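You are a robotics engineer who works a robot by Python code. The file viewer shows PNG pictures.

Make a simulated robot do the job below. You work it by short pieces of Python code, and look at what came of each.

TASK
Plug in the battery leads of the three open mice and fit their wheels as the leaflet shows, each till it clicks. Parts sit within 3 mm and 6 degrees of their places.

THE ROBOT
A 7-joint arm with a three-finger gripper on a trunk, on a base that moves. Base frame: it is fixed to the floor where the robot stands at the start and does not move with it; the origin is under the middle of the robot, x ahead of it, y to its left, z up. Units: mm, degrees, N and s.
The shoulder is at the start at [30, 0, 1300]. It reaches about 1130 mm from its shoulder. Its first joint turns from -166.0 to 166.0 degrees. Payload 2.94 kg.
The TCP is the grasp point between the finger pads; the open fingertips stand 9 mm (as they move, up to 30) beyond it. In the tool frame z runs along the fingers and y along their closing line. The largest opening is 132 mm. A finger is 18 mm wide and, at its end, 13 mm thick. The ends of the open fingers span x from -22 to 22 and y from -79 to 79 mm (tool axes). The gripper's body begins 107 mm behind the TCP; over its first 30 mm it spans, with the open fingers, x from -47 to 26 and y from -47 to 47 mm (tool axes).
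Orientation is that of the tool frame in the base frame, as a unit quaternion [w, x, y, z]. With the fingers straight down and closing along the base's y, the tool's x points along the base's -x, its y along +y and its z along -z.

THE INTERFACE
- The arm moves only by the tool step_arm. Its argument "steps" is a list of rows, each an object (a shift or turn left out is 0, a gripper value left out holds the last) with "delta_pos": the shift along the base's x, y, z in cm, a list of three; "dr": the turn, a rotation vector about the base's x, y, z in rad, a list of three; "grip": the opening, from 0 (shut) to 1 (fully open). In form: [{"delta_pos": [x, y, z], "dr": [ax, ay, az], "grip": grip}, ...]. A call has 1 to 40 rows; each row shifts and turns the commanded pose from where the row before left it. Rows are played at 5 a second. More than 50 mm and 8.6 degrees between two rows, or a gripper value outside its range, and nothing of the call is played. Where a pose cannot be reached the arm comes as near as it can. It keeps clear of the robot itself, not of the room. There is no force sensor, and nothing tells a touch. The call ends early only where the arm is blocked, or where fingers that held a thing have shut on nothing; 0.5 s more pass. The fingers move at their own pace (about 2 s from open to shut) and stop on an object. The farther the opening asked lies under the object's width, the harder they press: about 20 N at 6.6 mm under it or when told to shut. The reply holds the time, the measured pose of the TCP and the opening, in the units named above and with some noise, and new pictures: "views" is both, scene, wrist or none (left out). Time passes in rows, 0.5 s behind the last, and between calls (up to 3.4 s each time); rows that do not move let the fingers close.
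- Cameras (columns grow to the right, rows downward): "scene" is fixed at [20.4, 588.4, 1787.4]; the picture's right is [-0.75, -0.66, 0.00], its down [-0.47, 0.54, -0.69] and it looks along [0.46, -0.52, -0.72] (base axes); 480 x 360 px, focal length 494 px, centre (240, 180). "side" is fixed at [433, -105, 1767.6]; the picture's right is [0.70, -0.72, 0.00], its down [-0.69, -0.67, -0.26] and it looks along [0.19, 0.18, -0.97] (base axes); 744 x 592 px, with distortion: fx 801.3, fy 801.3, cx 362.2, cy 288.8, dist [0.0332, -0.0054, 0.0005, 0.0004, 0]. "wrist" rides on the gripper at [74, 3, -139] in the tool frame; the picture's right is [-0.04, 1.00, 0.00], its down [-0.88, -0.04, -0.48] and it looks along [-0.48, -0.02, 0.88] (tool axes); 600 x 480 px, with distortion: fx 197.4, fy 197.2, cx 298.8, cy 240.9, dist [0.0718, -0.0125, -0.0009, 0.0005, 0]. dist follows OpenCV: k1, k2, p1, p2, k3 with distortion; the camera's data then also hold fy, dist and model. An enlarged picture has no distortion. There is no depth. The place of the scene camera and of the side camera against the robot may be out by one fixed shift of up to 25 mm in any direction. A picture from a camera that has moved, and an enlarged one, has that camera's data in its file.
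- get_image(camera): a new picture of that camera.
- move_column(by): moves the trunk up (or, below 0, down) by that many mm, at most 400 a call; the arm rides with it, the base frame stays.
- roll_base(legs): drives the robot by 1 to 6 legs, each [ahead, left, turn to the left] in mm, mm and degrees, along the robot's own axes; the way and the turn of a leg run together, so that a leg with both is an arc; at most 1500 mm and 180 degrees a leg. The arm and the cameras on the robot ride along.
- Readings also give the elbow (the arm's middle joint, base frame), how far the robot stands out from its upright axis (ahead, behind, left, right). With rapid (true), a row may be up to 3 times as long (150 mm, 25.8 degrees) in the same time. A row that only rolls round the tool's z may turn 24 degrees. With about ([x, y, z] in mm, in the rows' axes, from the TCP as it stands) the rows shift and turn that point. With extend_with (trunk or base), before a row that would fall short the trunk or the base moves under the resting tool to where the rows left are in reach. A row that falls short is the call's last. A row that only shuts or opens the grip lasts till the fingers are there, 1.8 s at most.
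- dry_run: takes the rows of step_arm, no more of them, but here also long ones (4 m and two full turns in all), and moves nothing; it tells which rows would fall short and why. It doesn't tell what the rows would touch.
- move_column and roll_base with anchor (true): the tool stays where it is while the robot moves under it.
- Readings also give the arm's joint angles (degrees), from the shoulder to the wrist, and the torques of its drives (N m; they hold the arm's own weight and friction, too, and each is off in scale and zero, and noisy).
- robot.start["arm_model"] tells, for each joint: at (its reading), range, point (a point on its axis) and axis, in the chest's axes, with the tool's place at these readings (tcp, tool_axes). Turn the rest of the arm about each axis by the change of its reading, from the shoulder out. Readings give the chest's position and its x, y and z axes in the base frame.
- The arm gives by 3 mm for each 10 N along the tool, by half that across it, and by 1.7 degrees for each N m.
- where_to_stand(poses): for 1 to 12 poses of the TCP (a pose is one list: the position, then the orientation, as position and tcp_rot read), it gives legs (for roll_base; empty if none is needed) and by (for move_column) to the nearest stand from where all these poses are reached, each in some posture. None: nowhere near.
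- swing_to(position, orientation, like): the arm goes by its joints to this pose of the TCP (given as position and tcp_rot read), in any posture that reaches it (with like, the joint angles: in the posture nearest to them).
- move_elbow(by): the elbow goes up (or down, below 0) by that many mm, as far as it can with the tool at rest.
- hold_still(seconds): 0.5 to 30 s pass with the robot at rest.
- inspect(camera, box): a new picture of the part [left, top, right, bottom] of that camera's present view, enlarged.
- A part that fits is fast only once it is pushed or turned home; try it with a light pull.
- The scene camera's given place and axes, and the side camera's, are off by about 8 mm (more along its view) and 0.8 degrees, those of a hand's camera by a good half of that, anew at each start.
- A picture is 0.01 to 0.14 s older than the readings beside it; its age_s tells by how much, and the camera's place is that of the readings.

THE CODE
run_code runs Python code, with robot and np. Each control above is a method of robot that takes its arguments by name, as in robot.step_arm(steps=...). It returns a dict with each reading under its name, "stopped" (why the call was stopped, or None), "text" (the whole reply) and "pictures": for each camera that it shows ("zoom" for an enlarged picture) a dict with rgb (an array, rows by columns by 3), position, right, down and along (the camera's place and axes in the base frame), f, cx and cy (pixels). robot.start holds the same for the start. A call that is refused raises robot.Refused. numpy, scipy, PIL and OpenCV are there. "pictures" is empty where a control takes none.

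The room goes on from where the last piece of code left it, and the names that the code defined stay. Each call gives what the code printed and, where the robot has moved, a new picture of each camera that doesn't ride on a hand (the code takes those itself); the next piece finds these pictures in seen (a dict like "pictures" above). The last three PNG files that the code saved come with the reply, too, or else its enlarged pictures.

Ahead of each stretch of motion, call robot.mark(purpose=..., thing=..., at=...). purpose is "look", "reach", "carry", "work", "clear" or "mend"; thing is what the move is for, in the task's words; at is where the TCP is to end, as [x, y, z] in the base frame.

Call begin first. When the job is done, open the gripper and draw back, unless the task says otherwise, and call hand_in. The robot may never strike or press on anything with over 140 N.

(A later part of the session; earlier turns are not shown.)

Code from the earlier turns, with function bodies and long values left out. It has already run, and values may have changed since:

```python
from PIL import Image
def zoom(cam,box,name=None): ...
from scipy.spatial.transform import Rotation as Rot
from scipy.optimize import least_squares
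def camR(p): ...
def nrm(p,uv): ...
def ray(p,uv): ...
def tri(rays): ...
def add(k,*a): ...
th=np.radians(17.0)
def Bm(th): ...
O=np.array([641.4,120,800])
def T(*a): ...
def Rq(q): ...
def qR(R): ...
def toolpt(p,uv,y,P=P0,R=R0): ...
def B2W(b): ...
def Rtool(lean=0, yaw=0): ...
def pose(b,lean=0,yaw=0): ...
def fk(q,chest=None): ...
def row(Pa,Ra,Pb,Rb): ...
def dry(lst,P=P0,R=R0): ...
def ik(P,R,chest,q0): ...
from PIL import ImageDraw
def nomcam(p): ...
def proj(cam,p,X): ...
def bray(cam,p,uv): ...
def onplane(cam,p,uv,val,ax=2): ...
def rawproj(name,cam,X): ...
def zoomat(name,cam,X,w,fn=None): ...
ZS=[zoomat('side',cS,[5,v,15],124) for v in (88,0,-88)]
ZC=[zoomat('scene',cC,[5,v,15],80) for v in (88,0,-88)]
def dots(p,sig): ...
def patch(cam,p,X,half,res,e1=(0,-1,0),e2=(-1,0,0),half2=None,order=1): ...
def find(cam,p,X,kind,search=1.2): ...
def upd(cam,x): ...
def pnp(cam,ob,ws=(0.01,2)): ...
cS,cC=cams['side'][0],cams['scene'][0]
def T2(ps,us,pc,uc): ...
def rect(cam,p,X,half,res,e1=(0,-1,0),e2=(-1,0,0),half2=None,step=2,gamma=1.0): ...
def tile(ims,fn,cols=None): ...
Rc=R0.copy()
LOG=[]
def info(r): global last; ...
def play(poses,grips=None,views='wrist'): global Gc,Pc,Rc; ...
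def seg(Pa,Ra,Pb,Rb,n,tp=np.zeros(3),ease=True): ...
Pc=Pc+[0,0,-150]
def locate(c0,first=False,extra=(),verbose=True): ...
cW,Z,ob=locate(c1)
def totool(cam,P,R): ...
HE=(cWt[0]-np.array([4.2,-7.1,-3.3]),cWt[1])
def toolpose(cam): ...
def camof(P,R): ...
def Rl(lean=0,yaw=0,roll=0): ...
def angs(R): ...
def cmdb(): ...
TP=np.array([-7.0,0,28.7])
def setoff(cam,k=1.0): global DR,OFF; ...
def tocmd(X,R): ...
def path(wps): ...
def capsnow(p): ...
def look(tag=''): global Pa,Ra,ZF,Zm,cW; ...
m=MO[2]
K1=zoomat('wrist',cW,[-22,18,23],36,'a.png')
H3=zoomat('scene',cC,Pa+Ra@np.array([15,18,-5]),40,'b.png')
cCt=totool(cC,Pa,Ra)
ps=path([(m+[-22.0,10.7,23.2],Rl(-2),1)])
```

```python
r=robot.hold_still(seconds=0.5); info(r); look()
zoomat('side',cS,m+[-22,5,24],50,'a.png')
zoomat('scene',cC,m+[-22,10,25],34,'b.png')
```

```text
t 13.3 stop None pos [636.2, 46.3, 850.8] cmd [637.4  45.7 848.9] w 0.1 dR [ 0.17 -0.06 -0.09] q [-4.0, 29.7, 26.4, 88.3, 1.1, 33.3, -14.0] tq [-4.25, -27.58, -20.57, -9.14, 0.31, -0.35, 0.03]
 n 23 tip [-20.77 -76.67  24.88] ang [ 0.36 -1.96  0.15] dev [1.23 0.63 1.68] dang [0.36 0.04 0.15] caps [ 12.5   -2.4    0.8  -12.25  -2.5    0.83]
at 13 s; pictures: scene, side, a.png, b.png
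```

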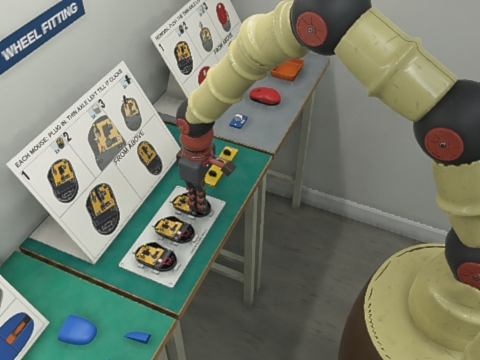

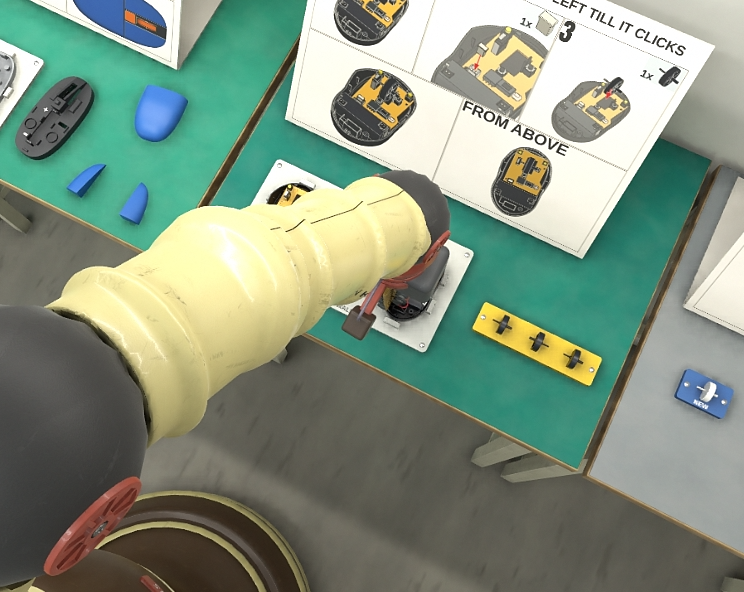

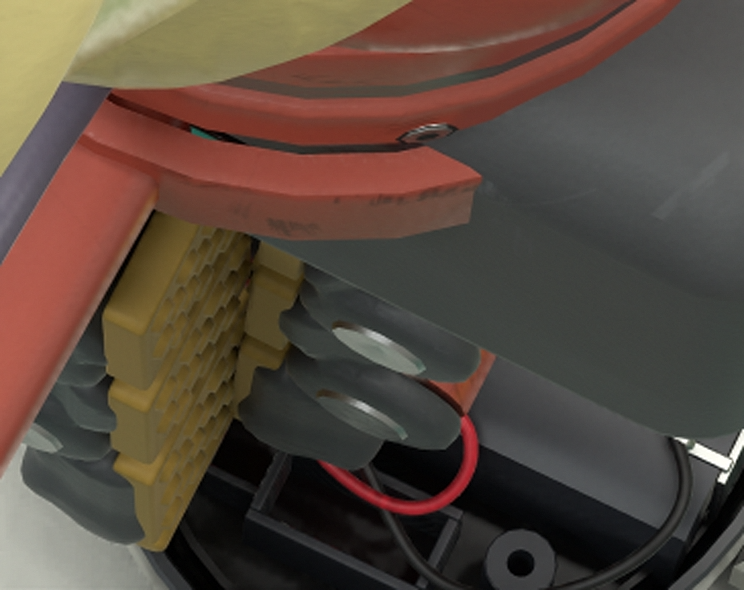

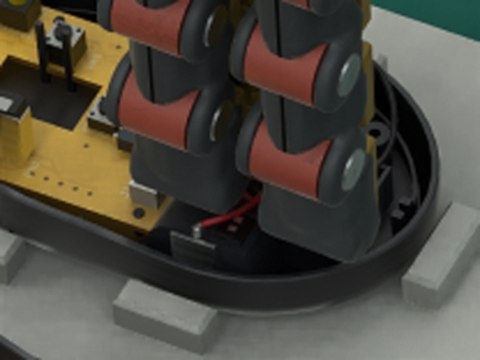

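```python
def mark(p,thing,X,R): robot.mark(purpose=p,thing=thing,at=list(map(float,tocmd(X,R)[0])))
mark('mend','battery lead plug of the right mouse',m+[-21.5,9.5,28],Rl(-5))
ps=path([(m+[-21.5,10.7,27],Rl(-3),2),(m+[-21.5,9.5,28],Rl(-5),3)])
play(ps,[None,None,13,None,None],views='none'); look()
H1=zoom('wrist',[268,222,308,254],'a.png')
Image.fromarray(ZF['rgb']).save('c.png')
```

```text
t 14.7 stop None pos [635.3, 43.0, 854.2] cmd [636.9  44.3 853.3] w 12.7 dR [ 0.06  0.03 -0.07] q [-3.5, 27.6, 27.5, 90.5, 2.5, 29.3, -15.6] tq [-3.4, -30.32, -23.71, -10.92, 0.42, -0.53, -0.07]
 n 24 tip [-20.86 -78.32  27.83] ang [ 0.39 -4.83  0.25] dev [ 0.64  0.18 -0.17] dang [0.39 0.17 0.25] caps [ 19.5   -0.3    0.84 -19.15  -0.35   0.79]
at 16 s; pictures: scene, side, a.png, c.png
```

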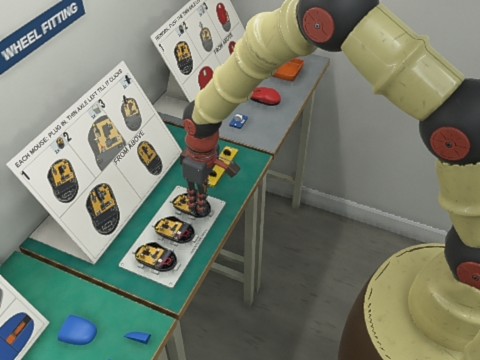

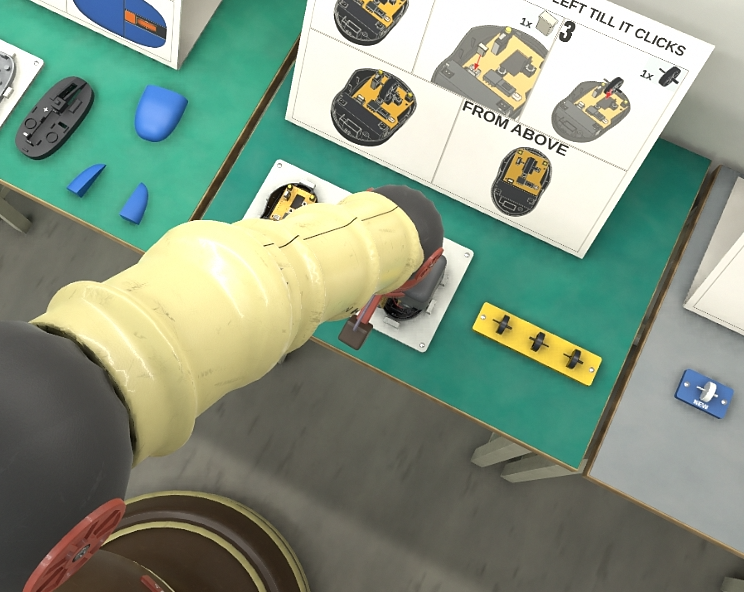

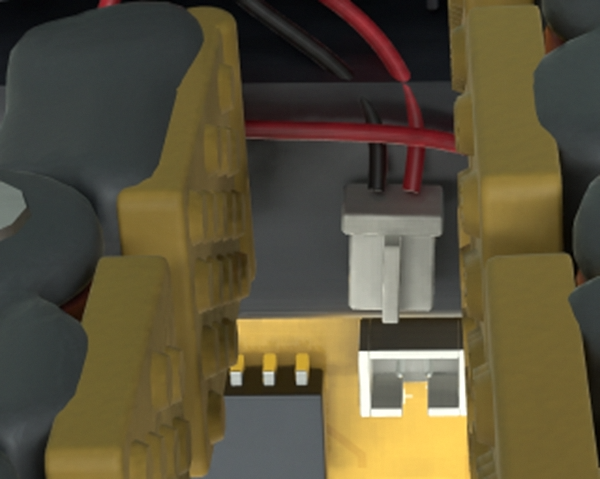

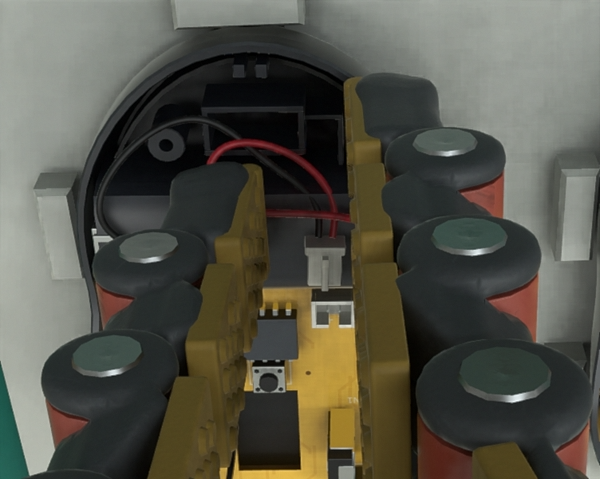

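```python
tile([rect(L['cam'],L['ZF'],m+[-23,11,26.25],10,0.04,step=1,gamma=0.7) for L in (LOG[1],LOG[2],LOG[3],LOG[-1])],'a.png',2)
zoomat('scene',cC,m+[-25,10,25],34,'b.png')
for L in LOG:
    P,R=toolpose(L['cam']); Pr=Bm(th)@(np.array(L['r']['position'])-O); Pb=Bm(th)@(L['P']-O)
    print(P-Pr,P-Pb,L['cam'][0]-L['nom'][0],angs(R)-angs(Bm(th)@Rq(L['r']['tcp_rot'])))
```

```text
[-2.8  -7.48  2.12] [-4.71 -7.1   2.52] [-6.83  0.33 -1.22] [0.24 0.06 0.16]
[-3.02 -7.3   2.81] [-4.51 -7.49  2.79] [-6.17 -0.15 -1.17] [ 0.29  0.28 -0.01]
[-2.4  -7.87  2.52] [-4.19 -7.76  4.77] [-6.02  0.31 -1.  ] [0.17 0.12 0.17]
[-2.73 -7.99  3.27] [-3.96 -7.08  4.53] [-6.16 -0.34 -1.25] [ 0.04  0.04 -0.02]
[-2.16 -7.95  2.48] [-3.29 -6.71  4.24] [-5.76 -0.84 -1.91] [0.19 0.21 0.17]
[-2.22 -7.91  2.52] [-3.25 -7.02  4.39] [-5.8  -0.89 -1.84] [0.22 0.15 0.24]
[-1.91 -6.69  1.64] [-3.78 -7.5   2.56] [-5.46 -0.82 -2.65] [0.33 0.16 0.32]
at 16 s; pictures: a.png, b.png
```

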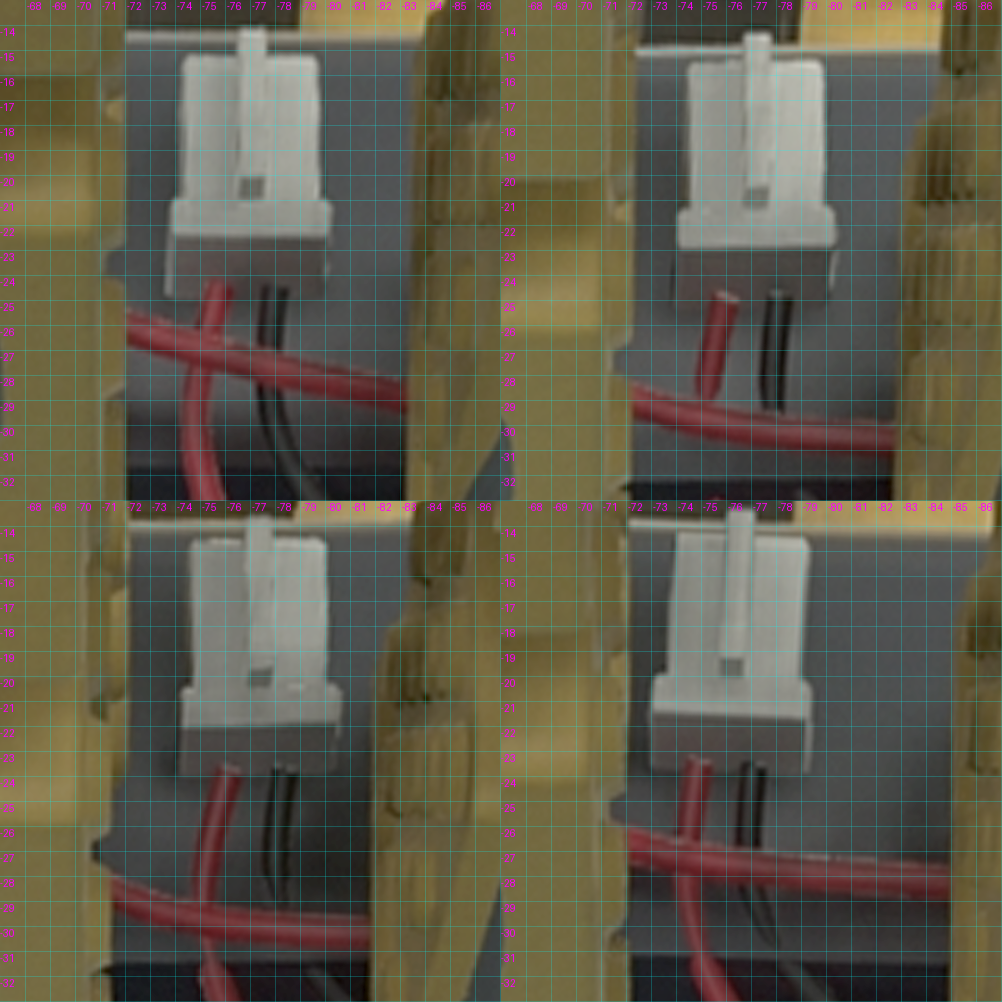

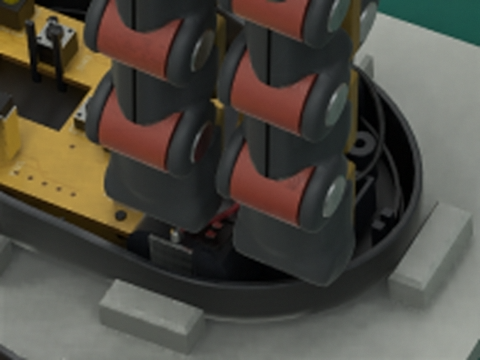

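```python
OFF=np.array([-3.9,-7.4,2.6]); DR=Rot.from_euler('xyz',[0.25,0.1,0.15],degrees=True).as_matrix()
mark('reach','battery lead plug of the right mouse',m+[-21,-2,23.6],Rl(-7))
ps=path([(m+[-20.9,9.7,25.6],Rl(-5),2),(m+[-21,0,25.4],Rl(-7),5),(m+[-21,-2,23.6],Rl(-7),2)])
play(ps,views='none'); look()
H1=zoom('wrist',[268,222,308,254],'a.png')
zoomat('scene',cC,m+[-25,5,25],34,'b.png')
Image.fromarray(ZF['rgb']).save('c.png')
```

```text
t 18.4 stop None pos [637.1, 33.2, 849.2] cmd [639.1  33.1 848.6] w 13.1 dR [ 0.03 -0.28  0.3 ] q [-2.3, 26.8, 28.6, 91.5, 3.9, 25.7, -18.3] tq [-2.43, -28.42, -21.4, -9.76, 0.31, -0.63, 0.01]
 n 23 tip [-21.93 -88.47  24.16] ang [ 0.   -7.22  0.36] dev [-0.93  1.53  0.56] dang [ 0.   -0.22  0.36] caps [ 19.55  -0.3    0.8  -19.15  -0.4    0.78]
at 18 s; pictures: scene, side, a.png, b.png, c.png
```

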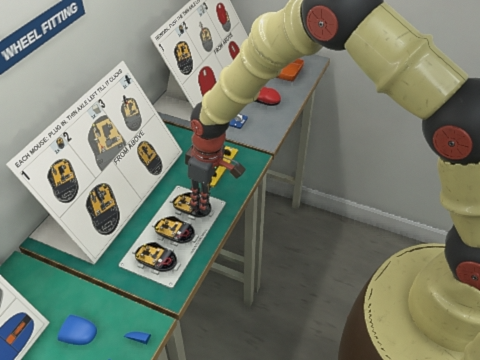

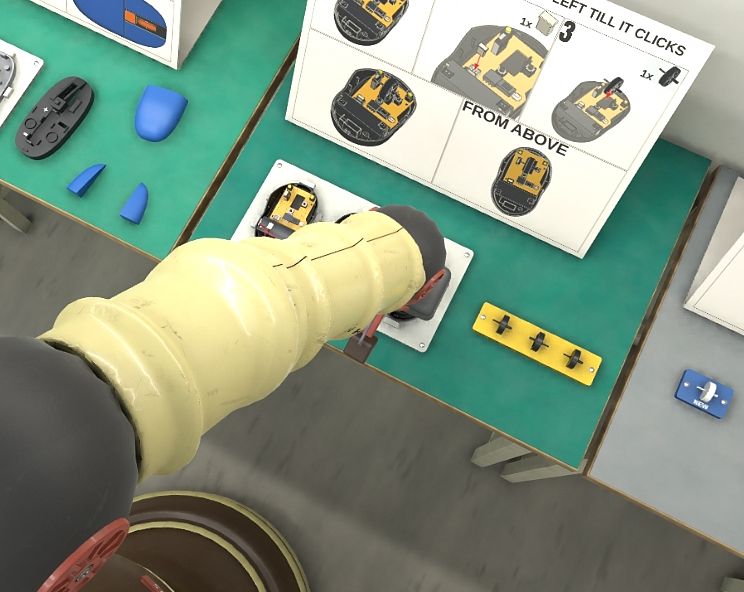

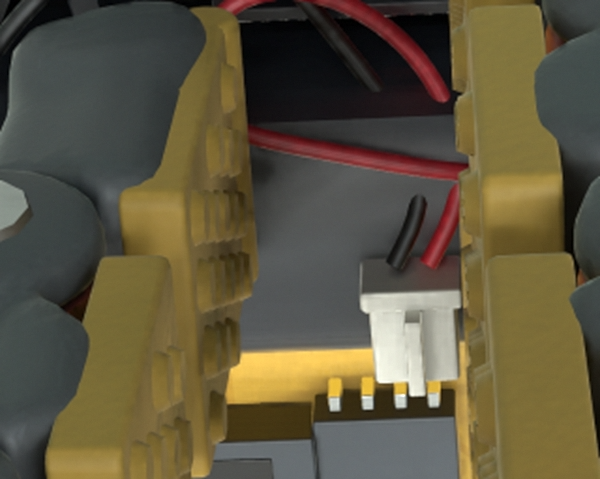

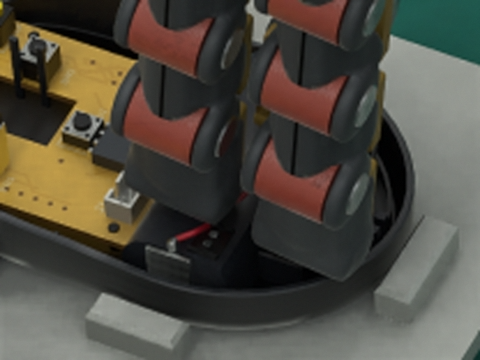

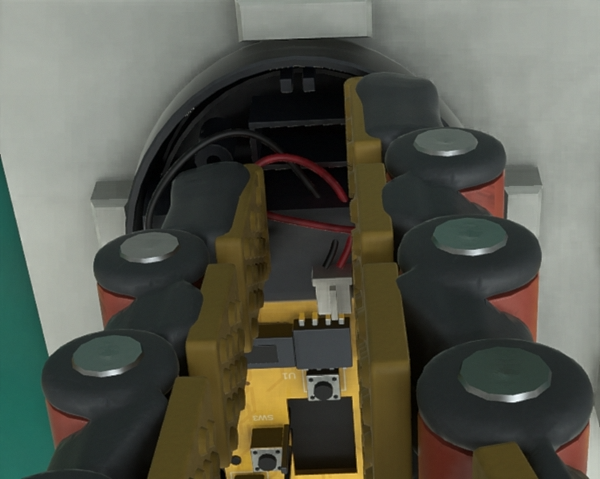

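```python
PM=dict(bbr=(0,-3.25,0),btr=(0,-3.25,3.55),ftr=(1.4,-3.25,3.55),ntr=(7.5,-2.7,3.2),ntl=(7.5,2.7,3.2),ribf=(7.5,0,4.4),ribr=(1.8,0,4.4),bbl=(0,3.25,0),btl=(0,3.25,3.55),nbr=(7.5,-2.7,0),nbl=(7.5,2.7,0),fbr=(1.4,-3.25,0))
def Rp(a): return Rot.from_euler('ZXY',[a[1],a[2],a[0]],degrees=True).as_matrix()  # pitch,yaw,roll
def fitplug(cam,p,px,x0,w=(0.02,0.02,0.3,0.003,0.003,0.02)):
    x0=np.array(x0,float)
    def f(x):
        X=np.array([PM[k] for k in px])@Rp(x[3:]).T+x[:3]
        return np.r_[((proj(cam,p,X)-np.array(list(px.values())))/p['f']*185).ravel(),(x-x0)*w]
    s=least_squares(f,x0); print('plug',s.x,'rms',np.sqrt(np.mean(s.fun[:-6]**2)).round(3)); return s.x
px=dict(bbr=(361,261),btr=(360,295),ftr=(360,310),ntr=(376,382),ntl=(456,381),ribf=(416,396),ribr=(414,337))
x=fitplug(cW,H1,px,list(m+[-19,3,22.7])+[0,0,0]); print(x[:3]-m)
print(onplane(cW,H1,(300,122),22.65)-m,onplane(cW,H1,(250,135),23.3)-m,onplane(cW,H1,(455,172),23.3)-m)
```

```text
plug [-19.12 -85.08  22.78   5.91  -1.12   2.61] rms 0.183
[-19.12   2.92  22.78]
[-29.82  -3.68  22.65] [-29.41  -6.76  23.3 ] [-26.21   5.74  23.3 ]
at 18 s; pictures: none, as the robot has not moved
```

```python
ps=path([(m+[-19.5,0.8,24.9],Rl(-5),2,False),(m+[-18.0,2.3,24.6],Rl(-3.5),2,False),(m+[-18.0,2.3,23.0],Rl(-3.5),3)])
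play(ps,[None,None,9,None,None,None,None],views='none'); look()
H1=zoom('wrist',[272,226,304,252],'a.png')
Image.fromarray(ZF['rgb']).save('c.png')
```

```text
t 20.5 stop None pos [641.8, 37.9, 848.2] cmd [642.4  38.6 848.6] w 8.7 dR [ 0.07 -0.06  0.18] q [-3.2, 29.2, 27.0, 88.8, 1.1, 31.1, -14.7] tq [-4.96, -29.64, -22.2, -9.93, 0.72, -0.47, -0.04]
 n 23 tip [-18.29 -86.1   23.56] ang [-0.1 -3.6  0.1] dev [-0.29 -0.4   0.56] dang [-0.1 -0.1  0.1] caps [ 17.8   -0.8    0.55 -17.15  -0.9    0.74]
at 21 s; pictures: scene, side, a.png, c.png
```

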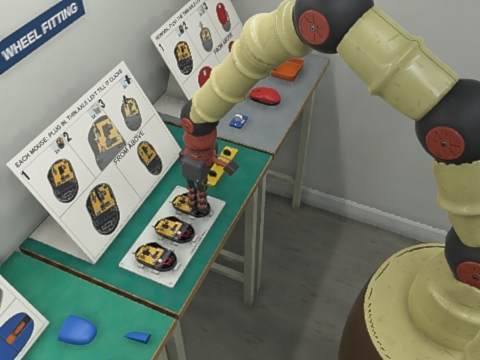

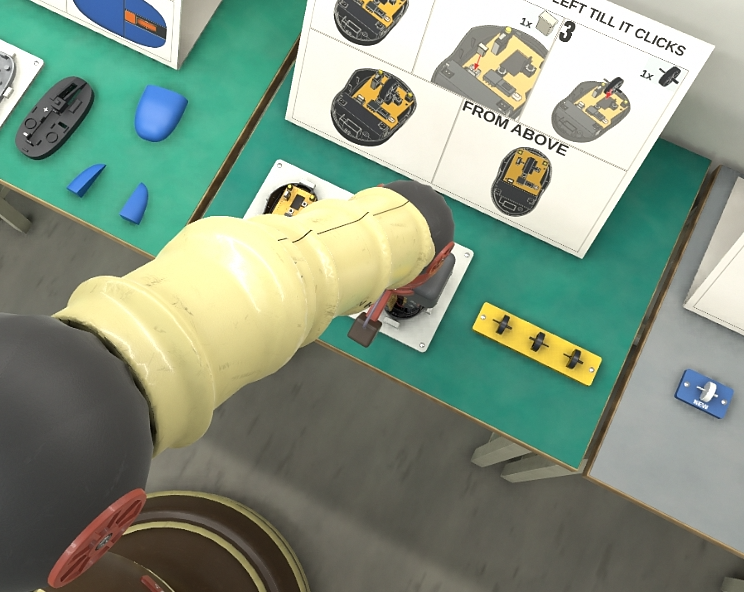

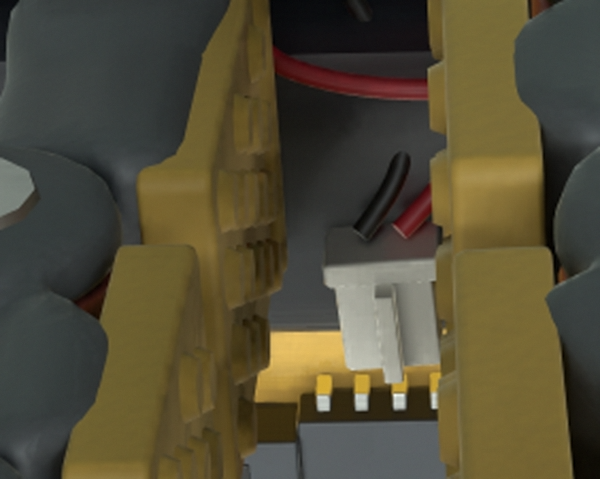

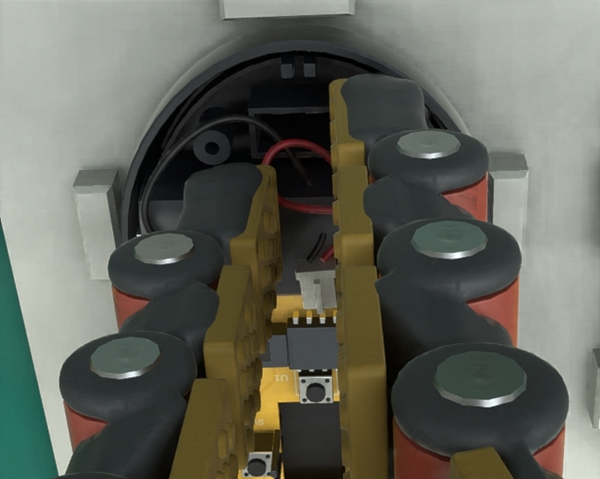

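```python
px=dict(bbr=(327,229),btr=(325,269),ftr=(326,289),ntr=(348,372),ribf=(397,382),ribr=(388,297))
x=fitplug(cW,H1,px,list(m+[-19,3,22.7])+[0,0,0]); print(x[:3]-m, Ra.T@(x[:3]-Pa))
for k in ('btr','ftr'): print(onplane(cW,H1,px[k],26.25)-m)
print(onplane(cW,H1,(435,260),26.25)-m,onplane(cW,H1,(348,372),25.9)-m)
```

```text
plug [-17.5  -85.21  22.75   3.37   2.11  -0.91] rms 0.061
[-17.5    2.79  22.75] [-7.74  0.9  29.55]
[-17.01  -0.4   26.25]
[-15.71  -0.43  26.25]
[-17.36   5.66  26.25] [-9.95  0.41 25.9 ]
at 21 s; pictures: none, as the robot has not moved
```

```python
ps=path([(m+[-15.3,3.3,23.4],Rl(-3),3)])
play(ps,views='none'); look()
H1=zoom('wrist',[272,226,304,252],'a.png')
tile([rect(cW,H1,m+[-15,3,26.25],7,0.03,step=1,gamma=0.7)],'b.png')
```

```text
t 21.3 stop None pos [643.6, 39.2, 850.6] cmd [644.9  40.4 849.1] w 8.2 dR [-0.44 -0.05  0.15] q [-3.6, 29.7, 26.7, 88.1, 0.1, 32.0, -13.5] tq [-4.88, -30.19, -23.34, -11.24, 0.48, -0.76, -0.01]
 n 23 tip [-16.31 -84.73  23.5 ] ang [-0.44 -2.95  0.12] dev [-1.01 -0.03  0.1 ] dang [-0.44  0.05  0.12] caps [ 17.65  -0.85   0.55 -17.05  -0.95   0.77]
at 21 s; pictures: scene, side, a.png, b.png
```

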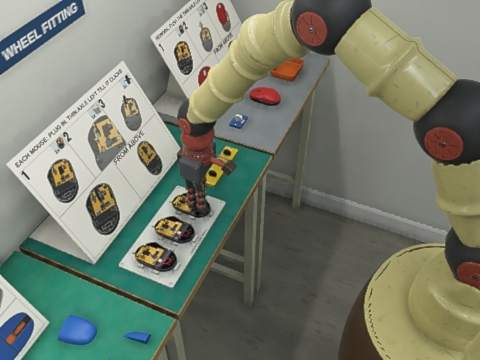

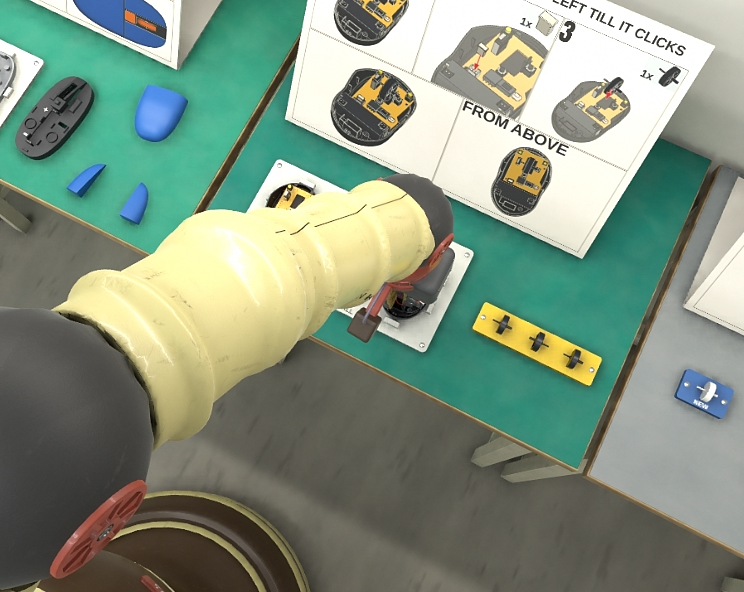

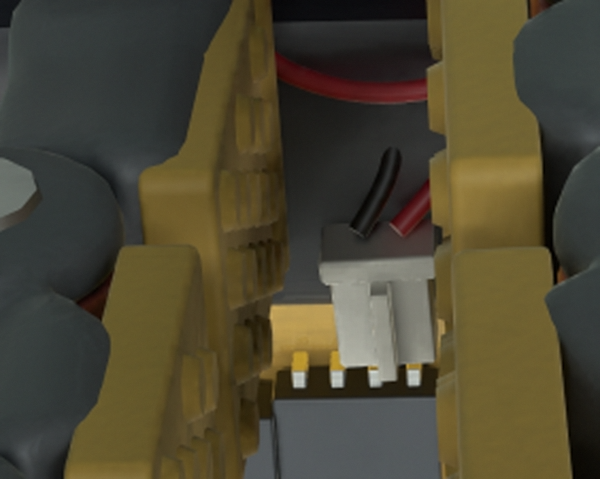

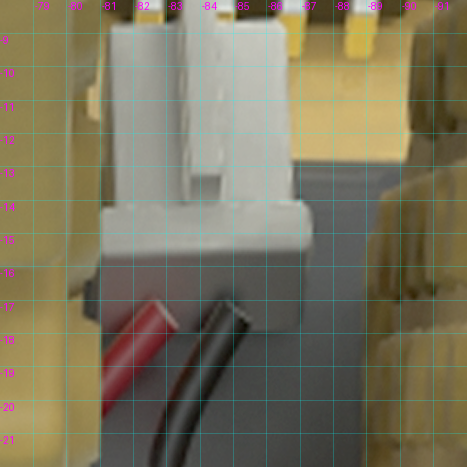

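```python
ps=path([(m+[-14.3,7.0,23.3],Rl(-2),3)])
play(ps,views='none'); look()
H1=zoom('wrist',[272,226,304,252],'a.png')
tile([rect(cW,H1,m+[-15,7,26.25],7,0.03,step=1,gamma=0.7)],'b.png')
zoomat('scene',cC,m+[-20,8,25],34,'c.png')
```

```text
t 22.3 stop None pos [643.1, 44.2, 850.4] cmd [645.2  44.4 849.1] w 8.6 dR [-0.22  0.25  0.05] q [-3.9, 30.6, 26.1, 87.1, 0.3, 34.0, -13.3] tq [-4.64, -29.36, -23.18, -11.52, 0.68, -0.66, -0.13]
 n 24 tip [-14.98 -80.97  23.63] ang [-0.04 -1.72  0.03] dev [-0.68  0.03  0.33] dang [-0.04  0.28  0.03] caps [ 17.45  -0.85   0.68 -17.1   -0.9    0.84]
at 22 s; pictures: scene, side, a.png, b.png, c.png
```

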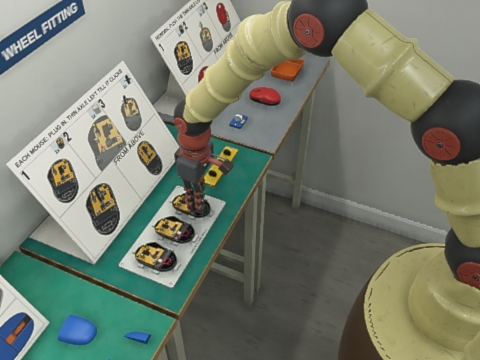

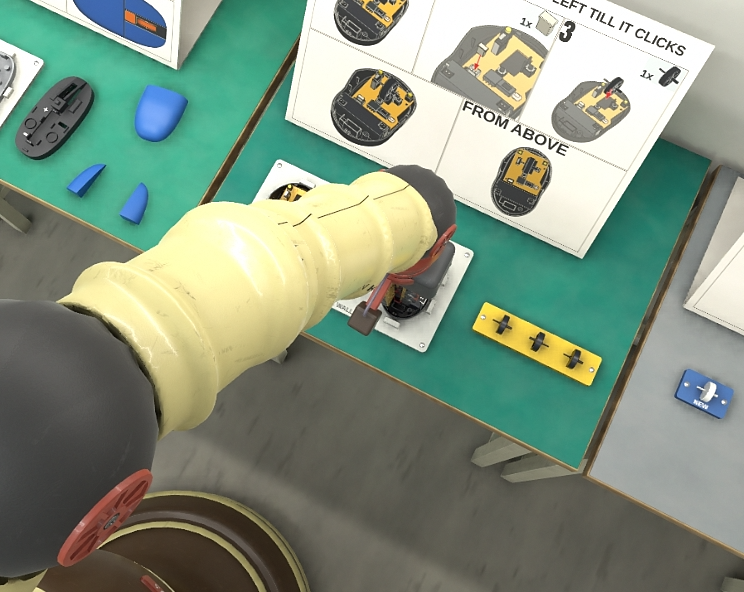

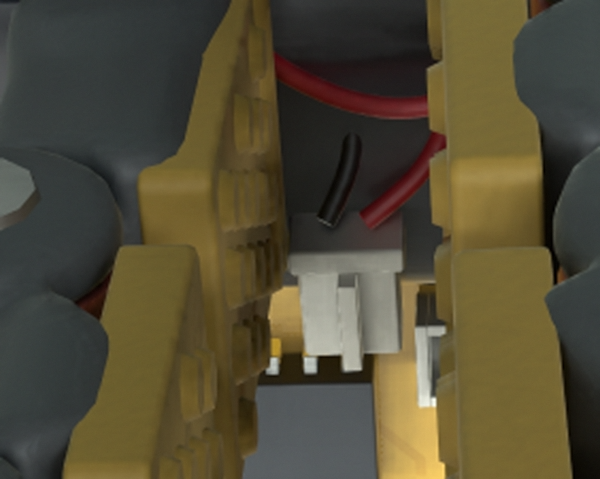

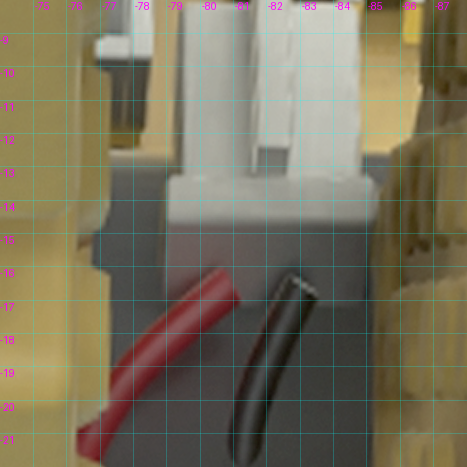

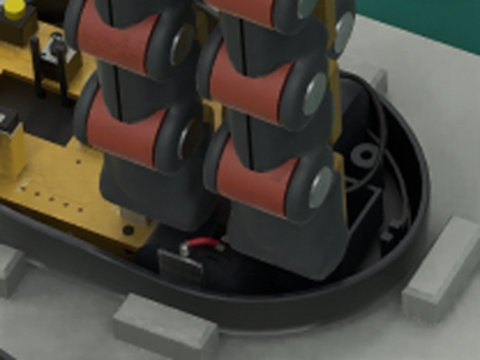

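```python
ps=path([(m+[-13.7,6.6,22.9],Rl(-2),1)])
play(ps+ps*2,[None,None,5.95],views='none'); look()
H1=zoom('wrist',[272,226,304,252],'a.png')
tile([rect(cW,H1,m+[-15,7,26.25],7,0.03,step=1,gamma=0.7)],'b.png')
Image.fromarray(ZF['rgb']).save('c.png')
```

```text
t 23.2 stop None pos [644.9, 42.4, 849.9] cmd [645.9  44.2 848.7] w 6.4 dR [0.16 0.08 0.06] q [-3.7, 30.6, 26.2, 87.1, 0.8, 33.7, -13.8] tq [-4.46, -28.36, -22.64, -11.02, 0.51, -0.73, -0.02]
 n 23 tip [-14.5  -82.01  23.21] ang [ 0.15 -2.04 -0.03] dev [-0.8  -0.61  0.31] dang [ 0.15 -0.04 -0.03] caps [ 16.4   -1.15   0.55 -15.85  -1.3    0.84]
at 23 s; pictures: scene, side, a.png, b.png, c.png
```

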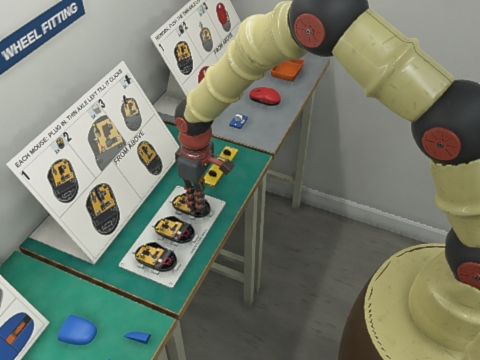

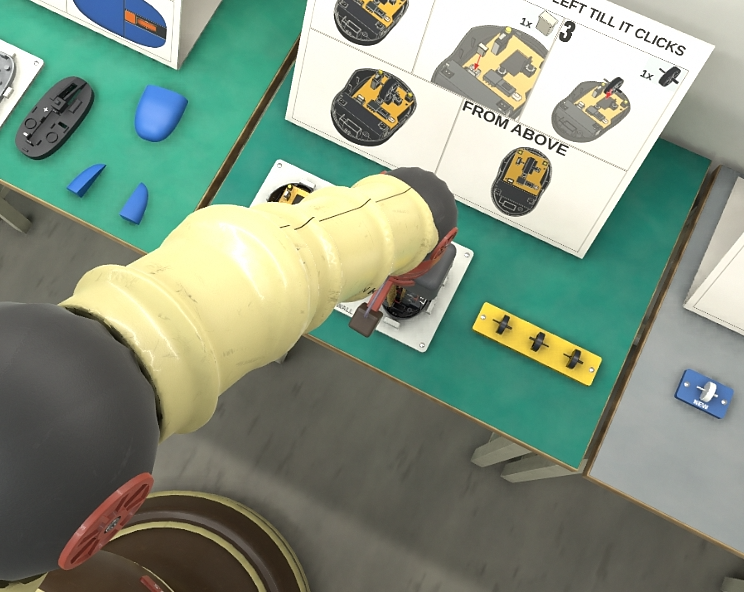

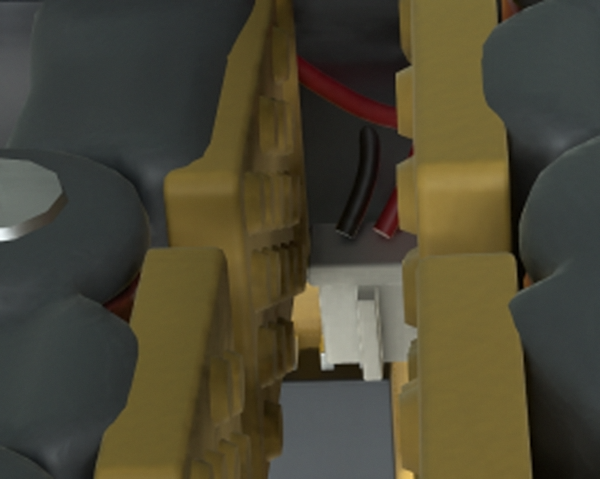

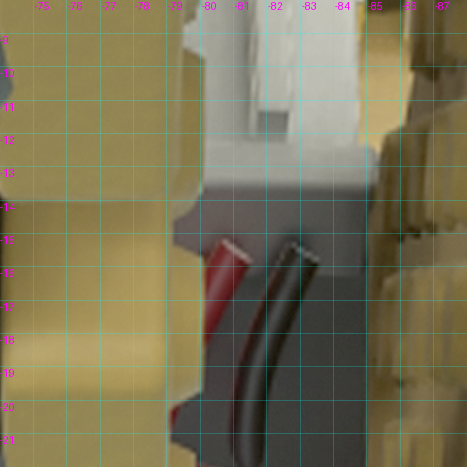

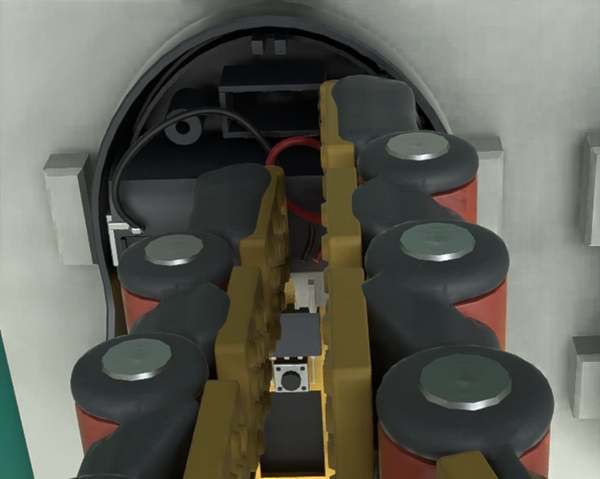

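```python
Hg=H1
px=dict(bbr=(312,224),btr=(308,266),ftr=(308,286),ntr=(329,364),ribf=(374,380),ribr=(367,300))
xg=fitplug(cW,H1,px,list(m+[-13.6,6,22.7])+[0,0,0]); print(xg[:3]-m, Ra.T@(xg[:3]-Pa))
K1=zoomat('wrist',cW,[28,-8,18],30,'a.png')
tile([rect(cS,ZS[1],[28,-8,23.3],6,0.03,step=1,gamma=0.6),rect(cC,ZC[1],[28,-8,23.3],6,0.03,step=1,gamma=0.6),rect(cW,K1,[28,-8,23.3],6,0.03,step=1,gamma=0.6),rect(cW,Zm[0],[28,88-8,23.3],6,0.03,step=1,gamma=0.6)],'b.png',2)
```

```text
plug [-14.06 -81.85  22.73   9.    -0.11   3.12] rms 0.046
[-14.06   6.15  22.73] [-7.42  0.16 29.2 ]
at 23 s; pictures: a.png, b.png
```

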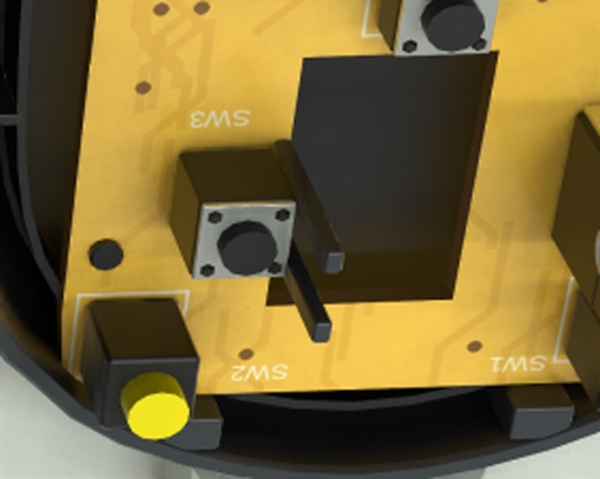

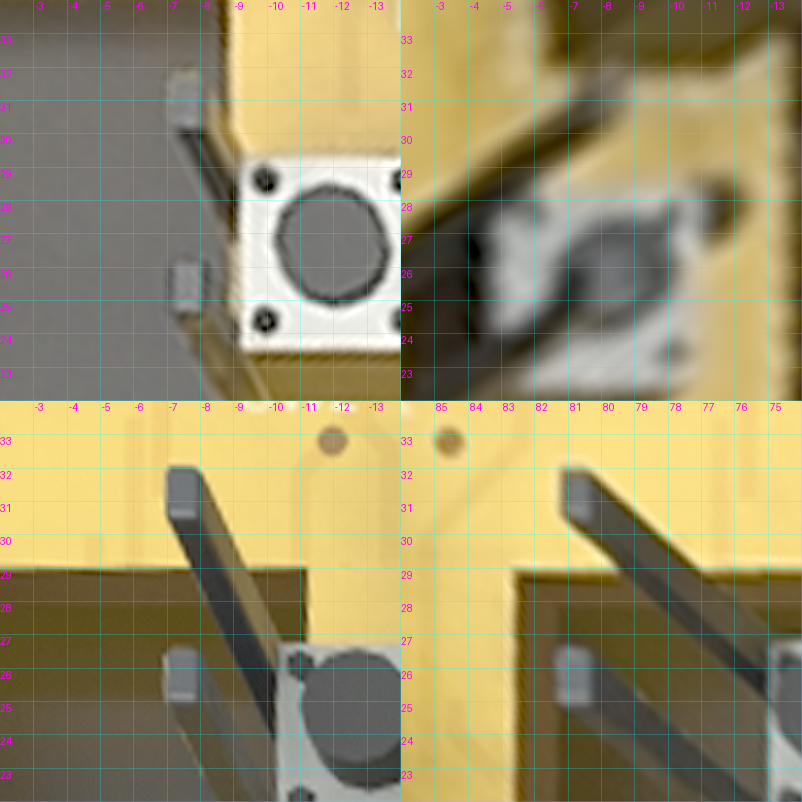

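```python
from scipy.interpolate import PchipInterpolator
def spline(wps,n):
    # wps: (s,X,lean,yaw) smooth path from the commanded pose
    Pb,Rb=cmdb(); X0=Pb+Rb@TP+OFF; a0=angs(DR@Rb)
    S=[0]+[w[0] for w in wps]; V=[np.r_[X0,a0[1],a0[2],a0[0]]]+[np.r_[w[1],w[2],w[3] if len(w)>3 else 0,0] for w in wps]
    V=np.array(V)
    if abs(V[0,4]-V[1,4])>200: V[0,4]-=360*np.sign(V[0,4]-V[1,4])
    f=PchipInterpolator(S,V); out=[]
    for i in range(1,n+1):
        s=i/n; s=0.5*s+0.5*s*s*(3-2*s); v=f(s); out.append(tocmd(v[:3],Rl(*v[3:])))
    return out
def dryp(ps):
    rows=[];P,R=Pc,Rc
    for Pb,Rb in ps: rows.append(row(P,R,Pb,Rb));P,R=Pb,Rb
    t=robot.dry_run(steps=rows)['text'];print(t);return t.startswith('every')
OFF=np.array([-4.4,-7.5,2.7]); DR=Rot.from_euler('xyz',[0.2,0.1,0.2],degrees=True).as_matrix()
ps=spline([(0.2,m+[-12,5,29],1),(0.6,m+[2,-6,31],22),(0.85,m+[10,-7.8,28.5],31),(1,m+[12,-7.8,26],33)],13)
if dryp(ps):
    mark('carry','battery lead plug of the right mouse',m+[12,-7.8,26],Rl(33))
    play(ps,views='none'); look()
    H1=zoom('wrist',[272,226,304,252],'a.png')
    zoomat('side',cS,m+[5,-8,25],70,'b.png')
    zoomat('scene',cC,m+[5,-8,25],44,'c.png')
```

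```text
every row is in reach
t 26.3 stop None pos [691.1, 43.3, 850.1] cmd [692.2  43.3 851.2] w 6.4 dR [-0.22 -0.14 -0.  ] q [-6.1, 64.4, 8.4, 50.2, -6.1, 89.0, -8.6] tq [-4.26, -40.27, -26.25, -11.88, 0.23, 0.95, -0.04]
 n 23 tip [ 13.33 -94.9   24.93] ang [ 0.02 33.06 -0.33] dev [ 1.33  0.9  -1.07] dang [ 0.02  0.06 -0.33] caps [ 15.9   -1.35   0.31 -15.85  -1.35   0.88]
at 26 s; pictures: scene, side, a.png, b.png, c.png
```

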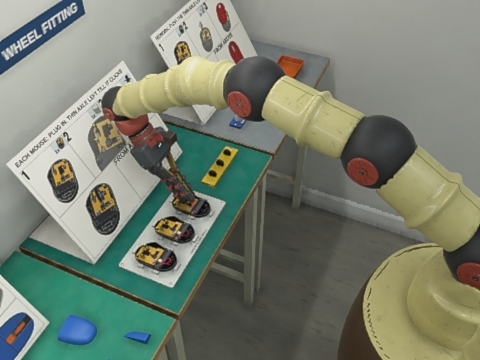

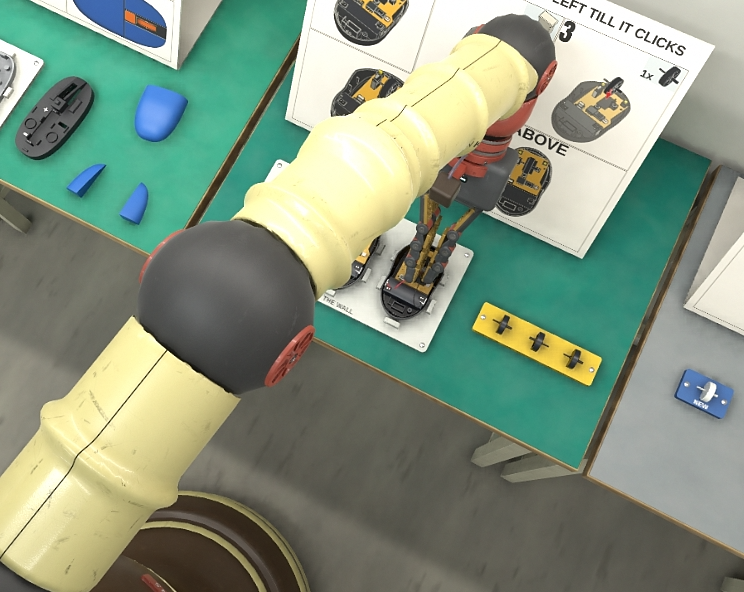

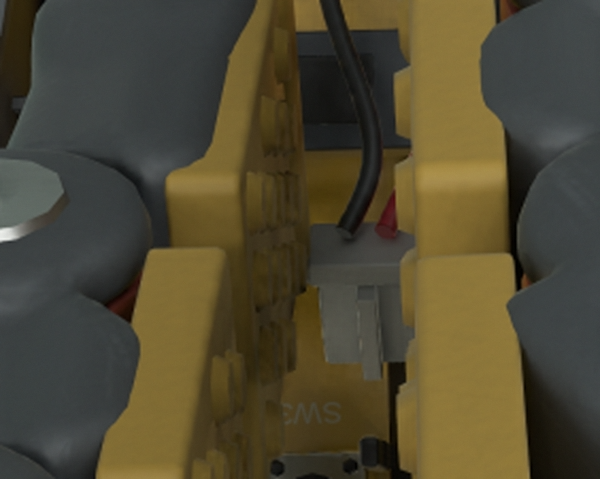

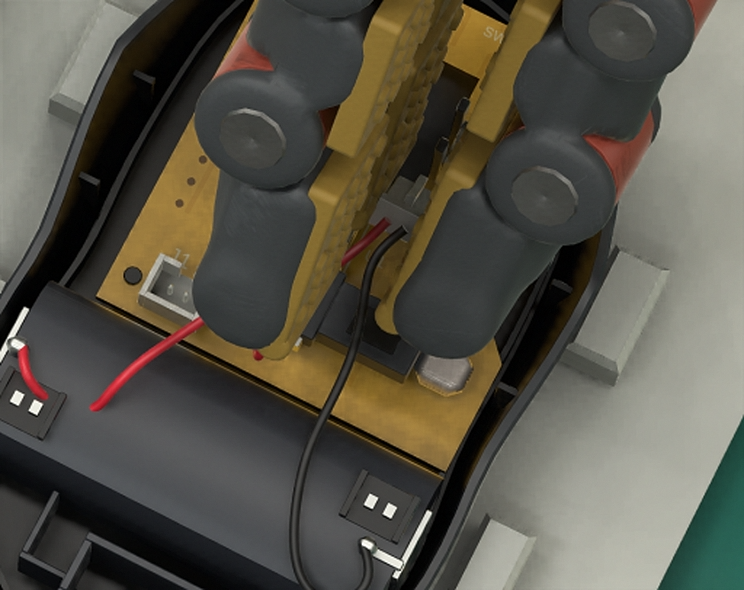

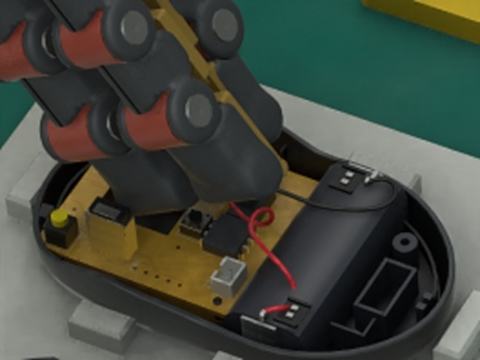

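```python
Sd=zoomat('side',cS,m+[5,-8,25],70); Sc=zoomat('scene',cC,m+[5,-8,25],44)
for us,uc in (((252,140),(199,109)),((545,196),(225,26))):
    x,e=tri([bray(cS,Sd,us),bray(cC,Sc,uc)]); print(Ra.T@(x-Pa),e)
x,e=tri([bray(cS,Sd,(403,229)),bray(cW,H1,(346,234))]); print('black wire root',Ra.T@(x-Pa),e)
def plug_edges():
    E=[]
    for (a0,a1,w,r0,r1) in ((0,1.4,3.25,0,3.55),(1.4,7.5,2.7,0,3.2),(1.8,7.5,0.5,3.2,4.4)):
        V=[np.array([a,s*w,r]) for a in (a0,a1) for s in (-1,1) for r in (r0,r1)]
        E+=[(V[i],V[j]) for i in range(8) for j in range(i+1,8) if (i^j) in (1,2,4)]
    return E
def overlay(cam,p,X,R,E=None,gamma=0.6,col=(0,255,0,110)):
    I=Image.fromarray((255*(p['rgb']/255.)**gamma).astype(np.uint8));d=ImageDraw.Draw(I,'RGBA')
    for a,b in (E or plug_edges()):
        uv=proj(cam,p,np.array([X+R@a,X+R@b])); d.line(list(uv.ravel()),fill=col)
    return I
FL=np.diag([-1.,1,-1])
def plugworld(h): return Pa+Ra@np.array(h[:3]),Ra@FL@Rp(h[3:])
hp=np.array([-7.55,0.15,29.3,8,0,0])
S1=zoomat('side',cS,m+[18,-7,24],24)
tile([overlay(cW,H1,*plugworld(hp)),overlay(cS,S1,*plugworld(hp))],'a.png')
cSt=totool(cS,Pa,Ra)
tile([rect(cSt,Sd,[22,9,18],11,0.05,(0,1,0),(0,0,1),half2=16,gamma=0.6),rect(cSt,Sd,[9,-9,18],11,0.05,(0,1,0),(0,0,1),half2=16,gamma=0.6)],'b.png')
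```

```text
[23.66 15.43 -0.77] [0.05401369761295564, 0.054013697612992746]
[ 10.12 -15.84  -0.46] [0.21543874005631788, 0.21543874005632876]
black wire root [-7.   -1.16 27.36] [0.04869791262462327, 0.04869791262464983]
at 26 s; pictures: a.png, b.png
```

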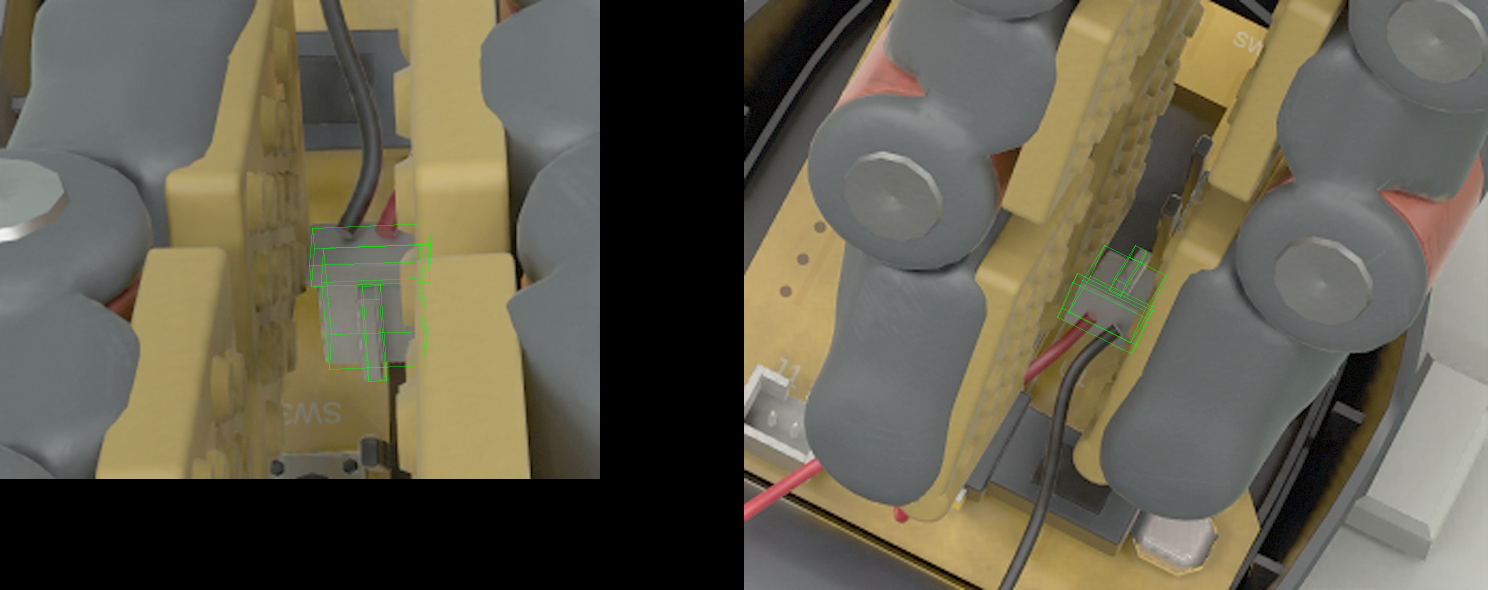

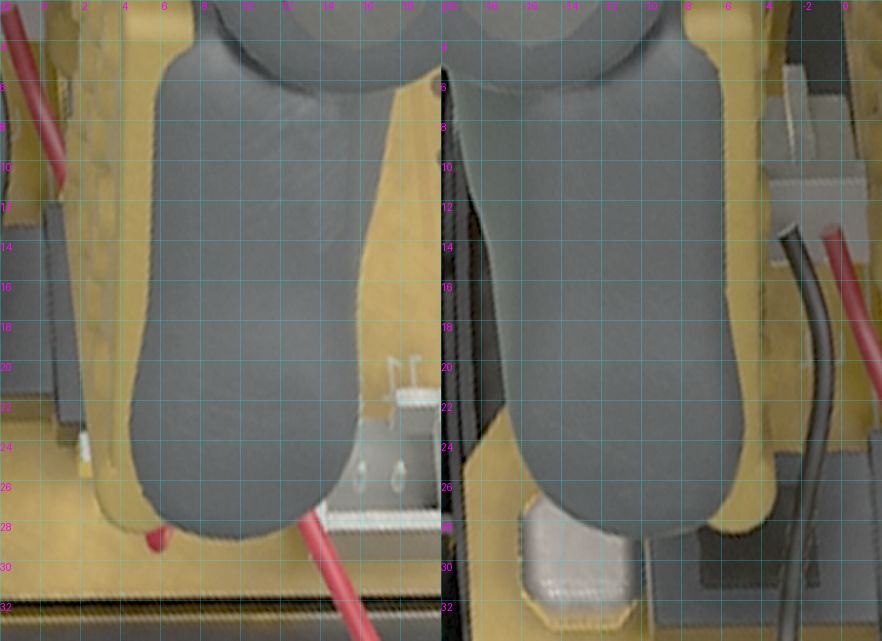

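```python
setoff(cW)
def view(h=None,w=24):
    global H1,S1
    H1=zoom('wrist',[272,226,304,252]); S1=zoomat('side',cS,Pa+Ra@TP,w)
    if h is None: tile([overlay(cW,H1,Pa,Ra,[(np.zeros(3),np.zeros(3))]),overlay(cS,S1,Pa,Ra,[(np.zeros(3),np.zeros(3))])],'a.png')
    else: tile([overlay(cW,H1,*plugworld(h)),overlay(cS,S1,*plugworld(h))],'a.png')
mark('work','battery lead plug of the right mouse',m+[22,-7.8,27],Rl(24))
ps=path([(m+[15.7,-7.8,24.7],Rl(33),2,False),(m+[17.9,-7.8,25.7],Rl(33),3,False)])
play(ps,views='none'); look(); view()
```

```text
off [-3.07 -6.6   1.63] [ 0.04  0.17 -0.08]
t 27.6 stop None pos [695.9, 43.4, 852.2] cmd [696.8  43.7 852. ] w 6.4 dR [ 0.26 -0.14  0.25] q [-6.0, 65.5, 7.8, 48.8, -5.9, 89.8, -9.6] tq [-3.71, -41.0, -27.28, -13.19, 0.22, 0.88, -0.02]
 n 23 tip [ 18.64 -96.33  25.66] ang [ 0.31 32.86  0.27] dev [ 0.74 -0.53 -0.04] dang [ 0.31 -0.14  0.27] caps [ 14.05   2.35   0.7  -15.85  -1.35   0.88]
at 28 s; pictures: scene, side, a.png
```

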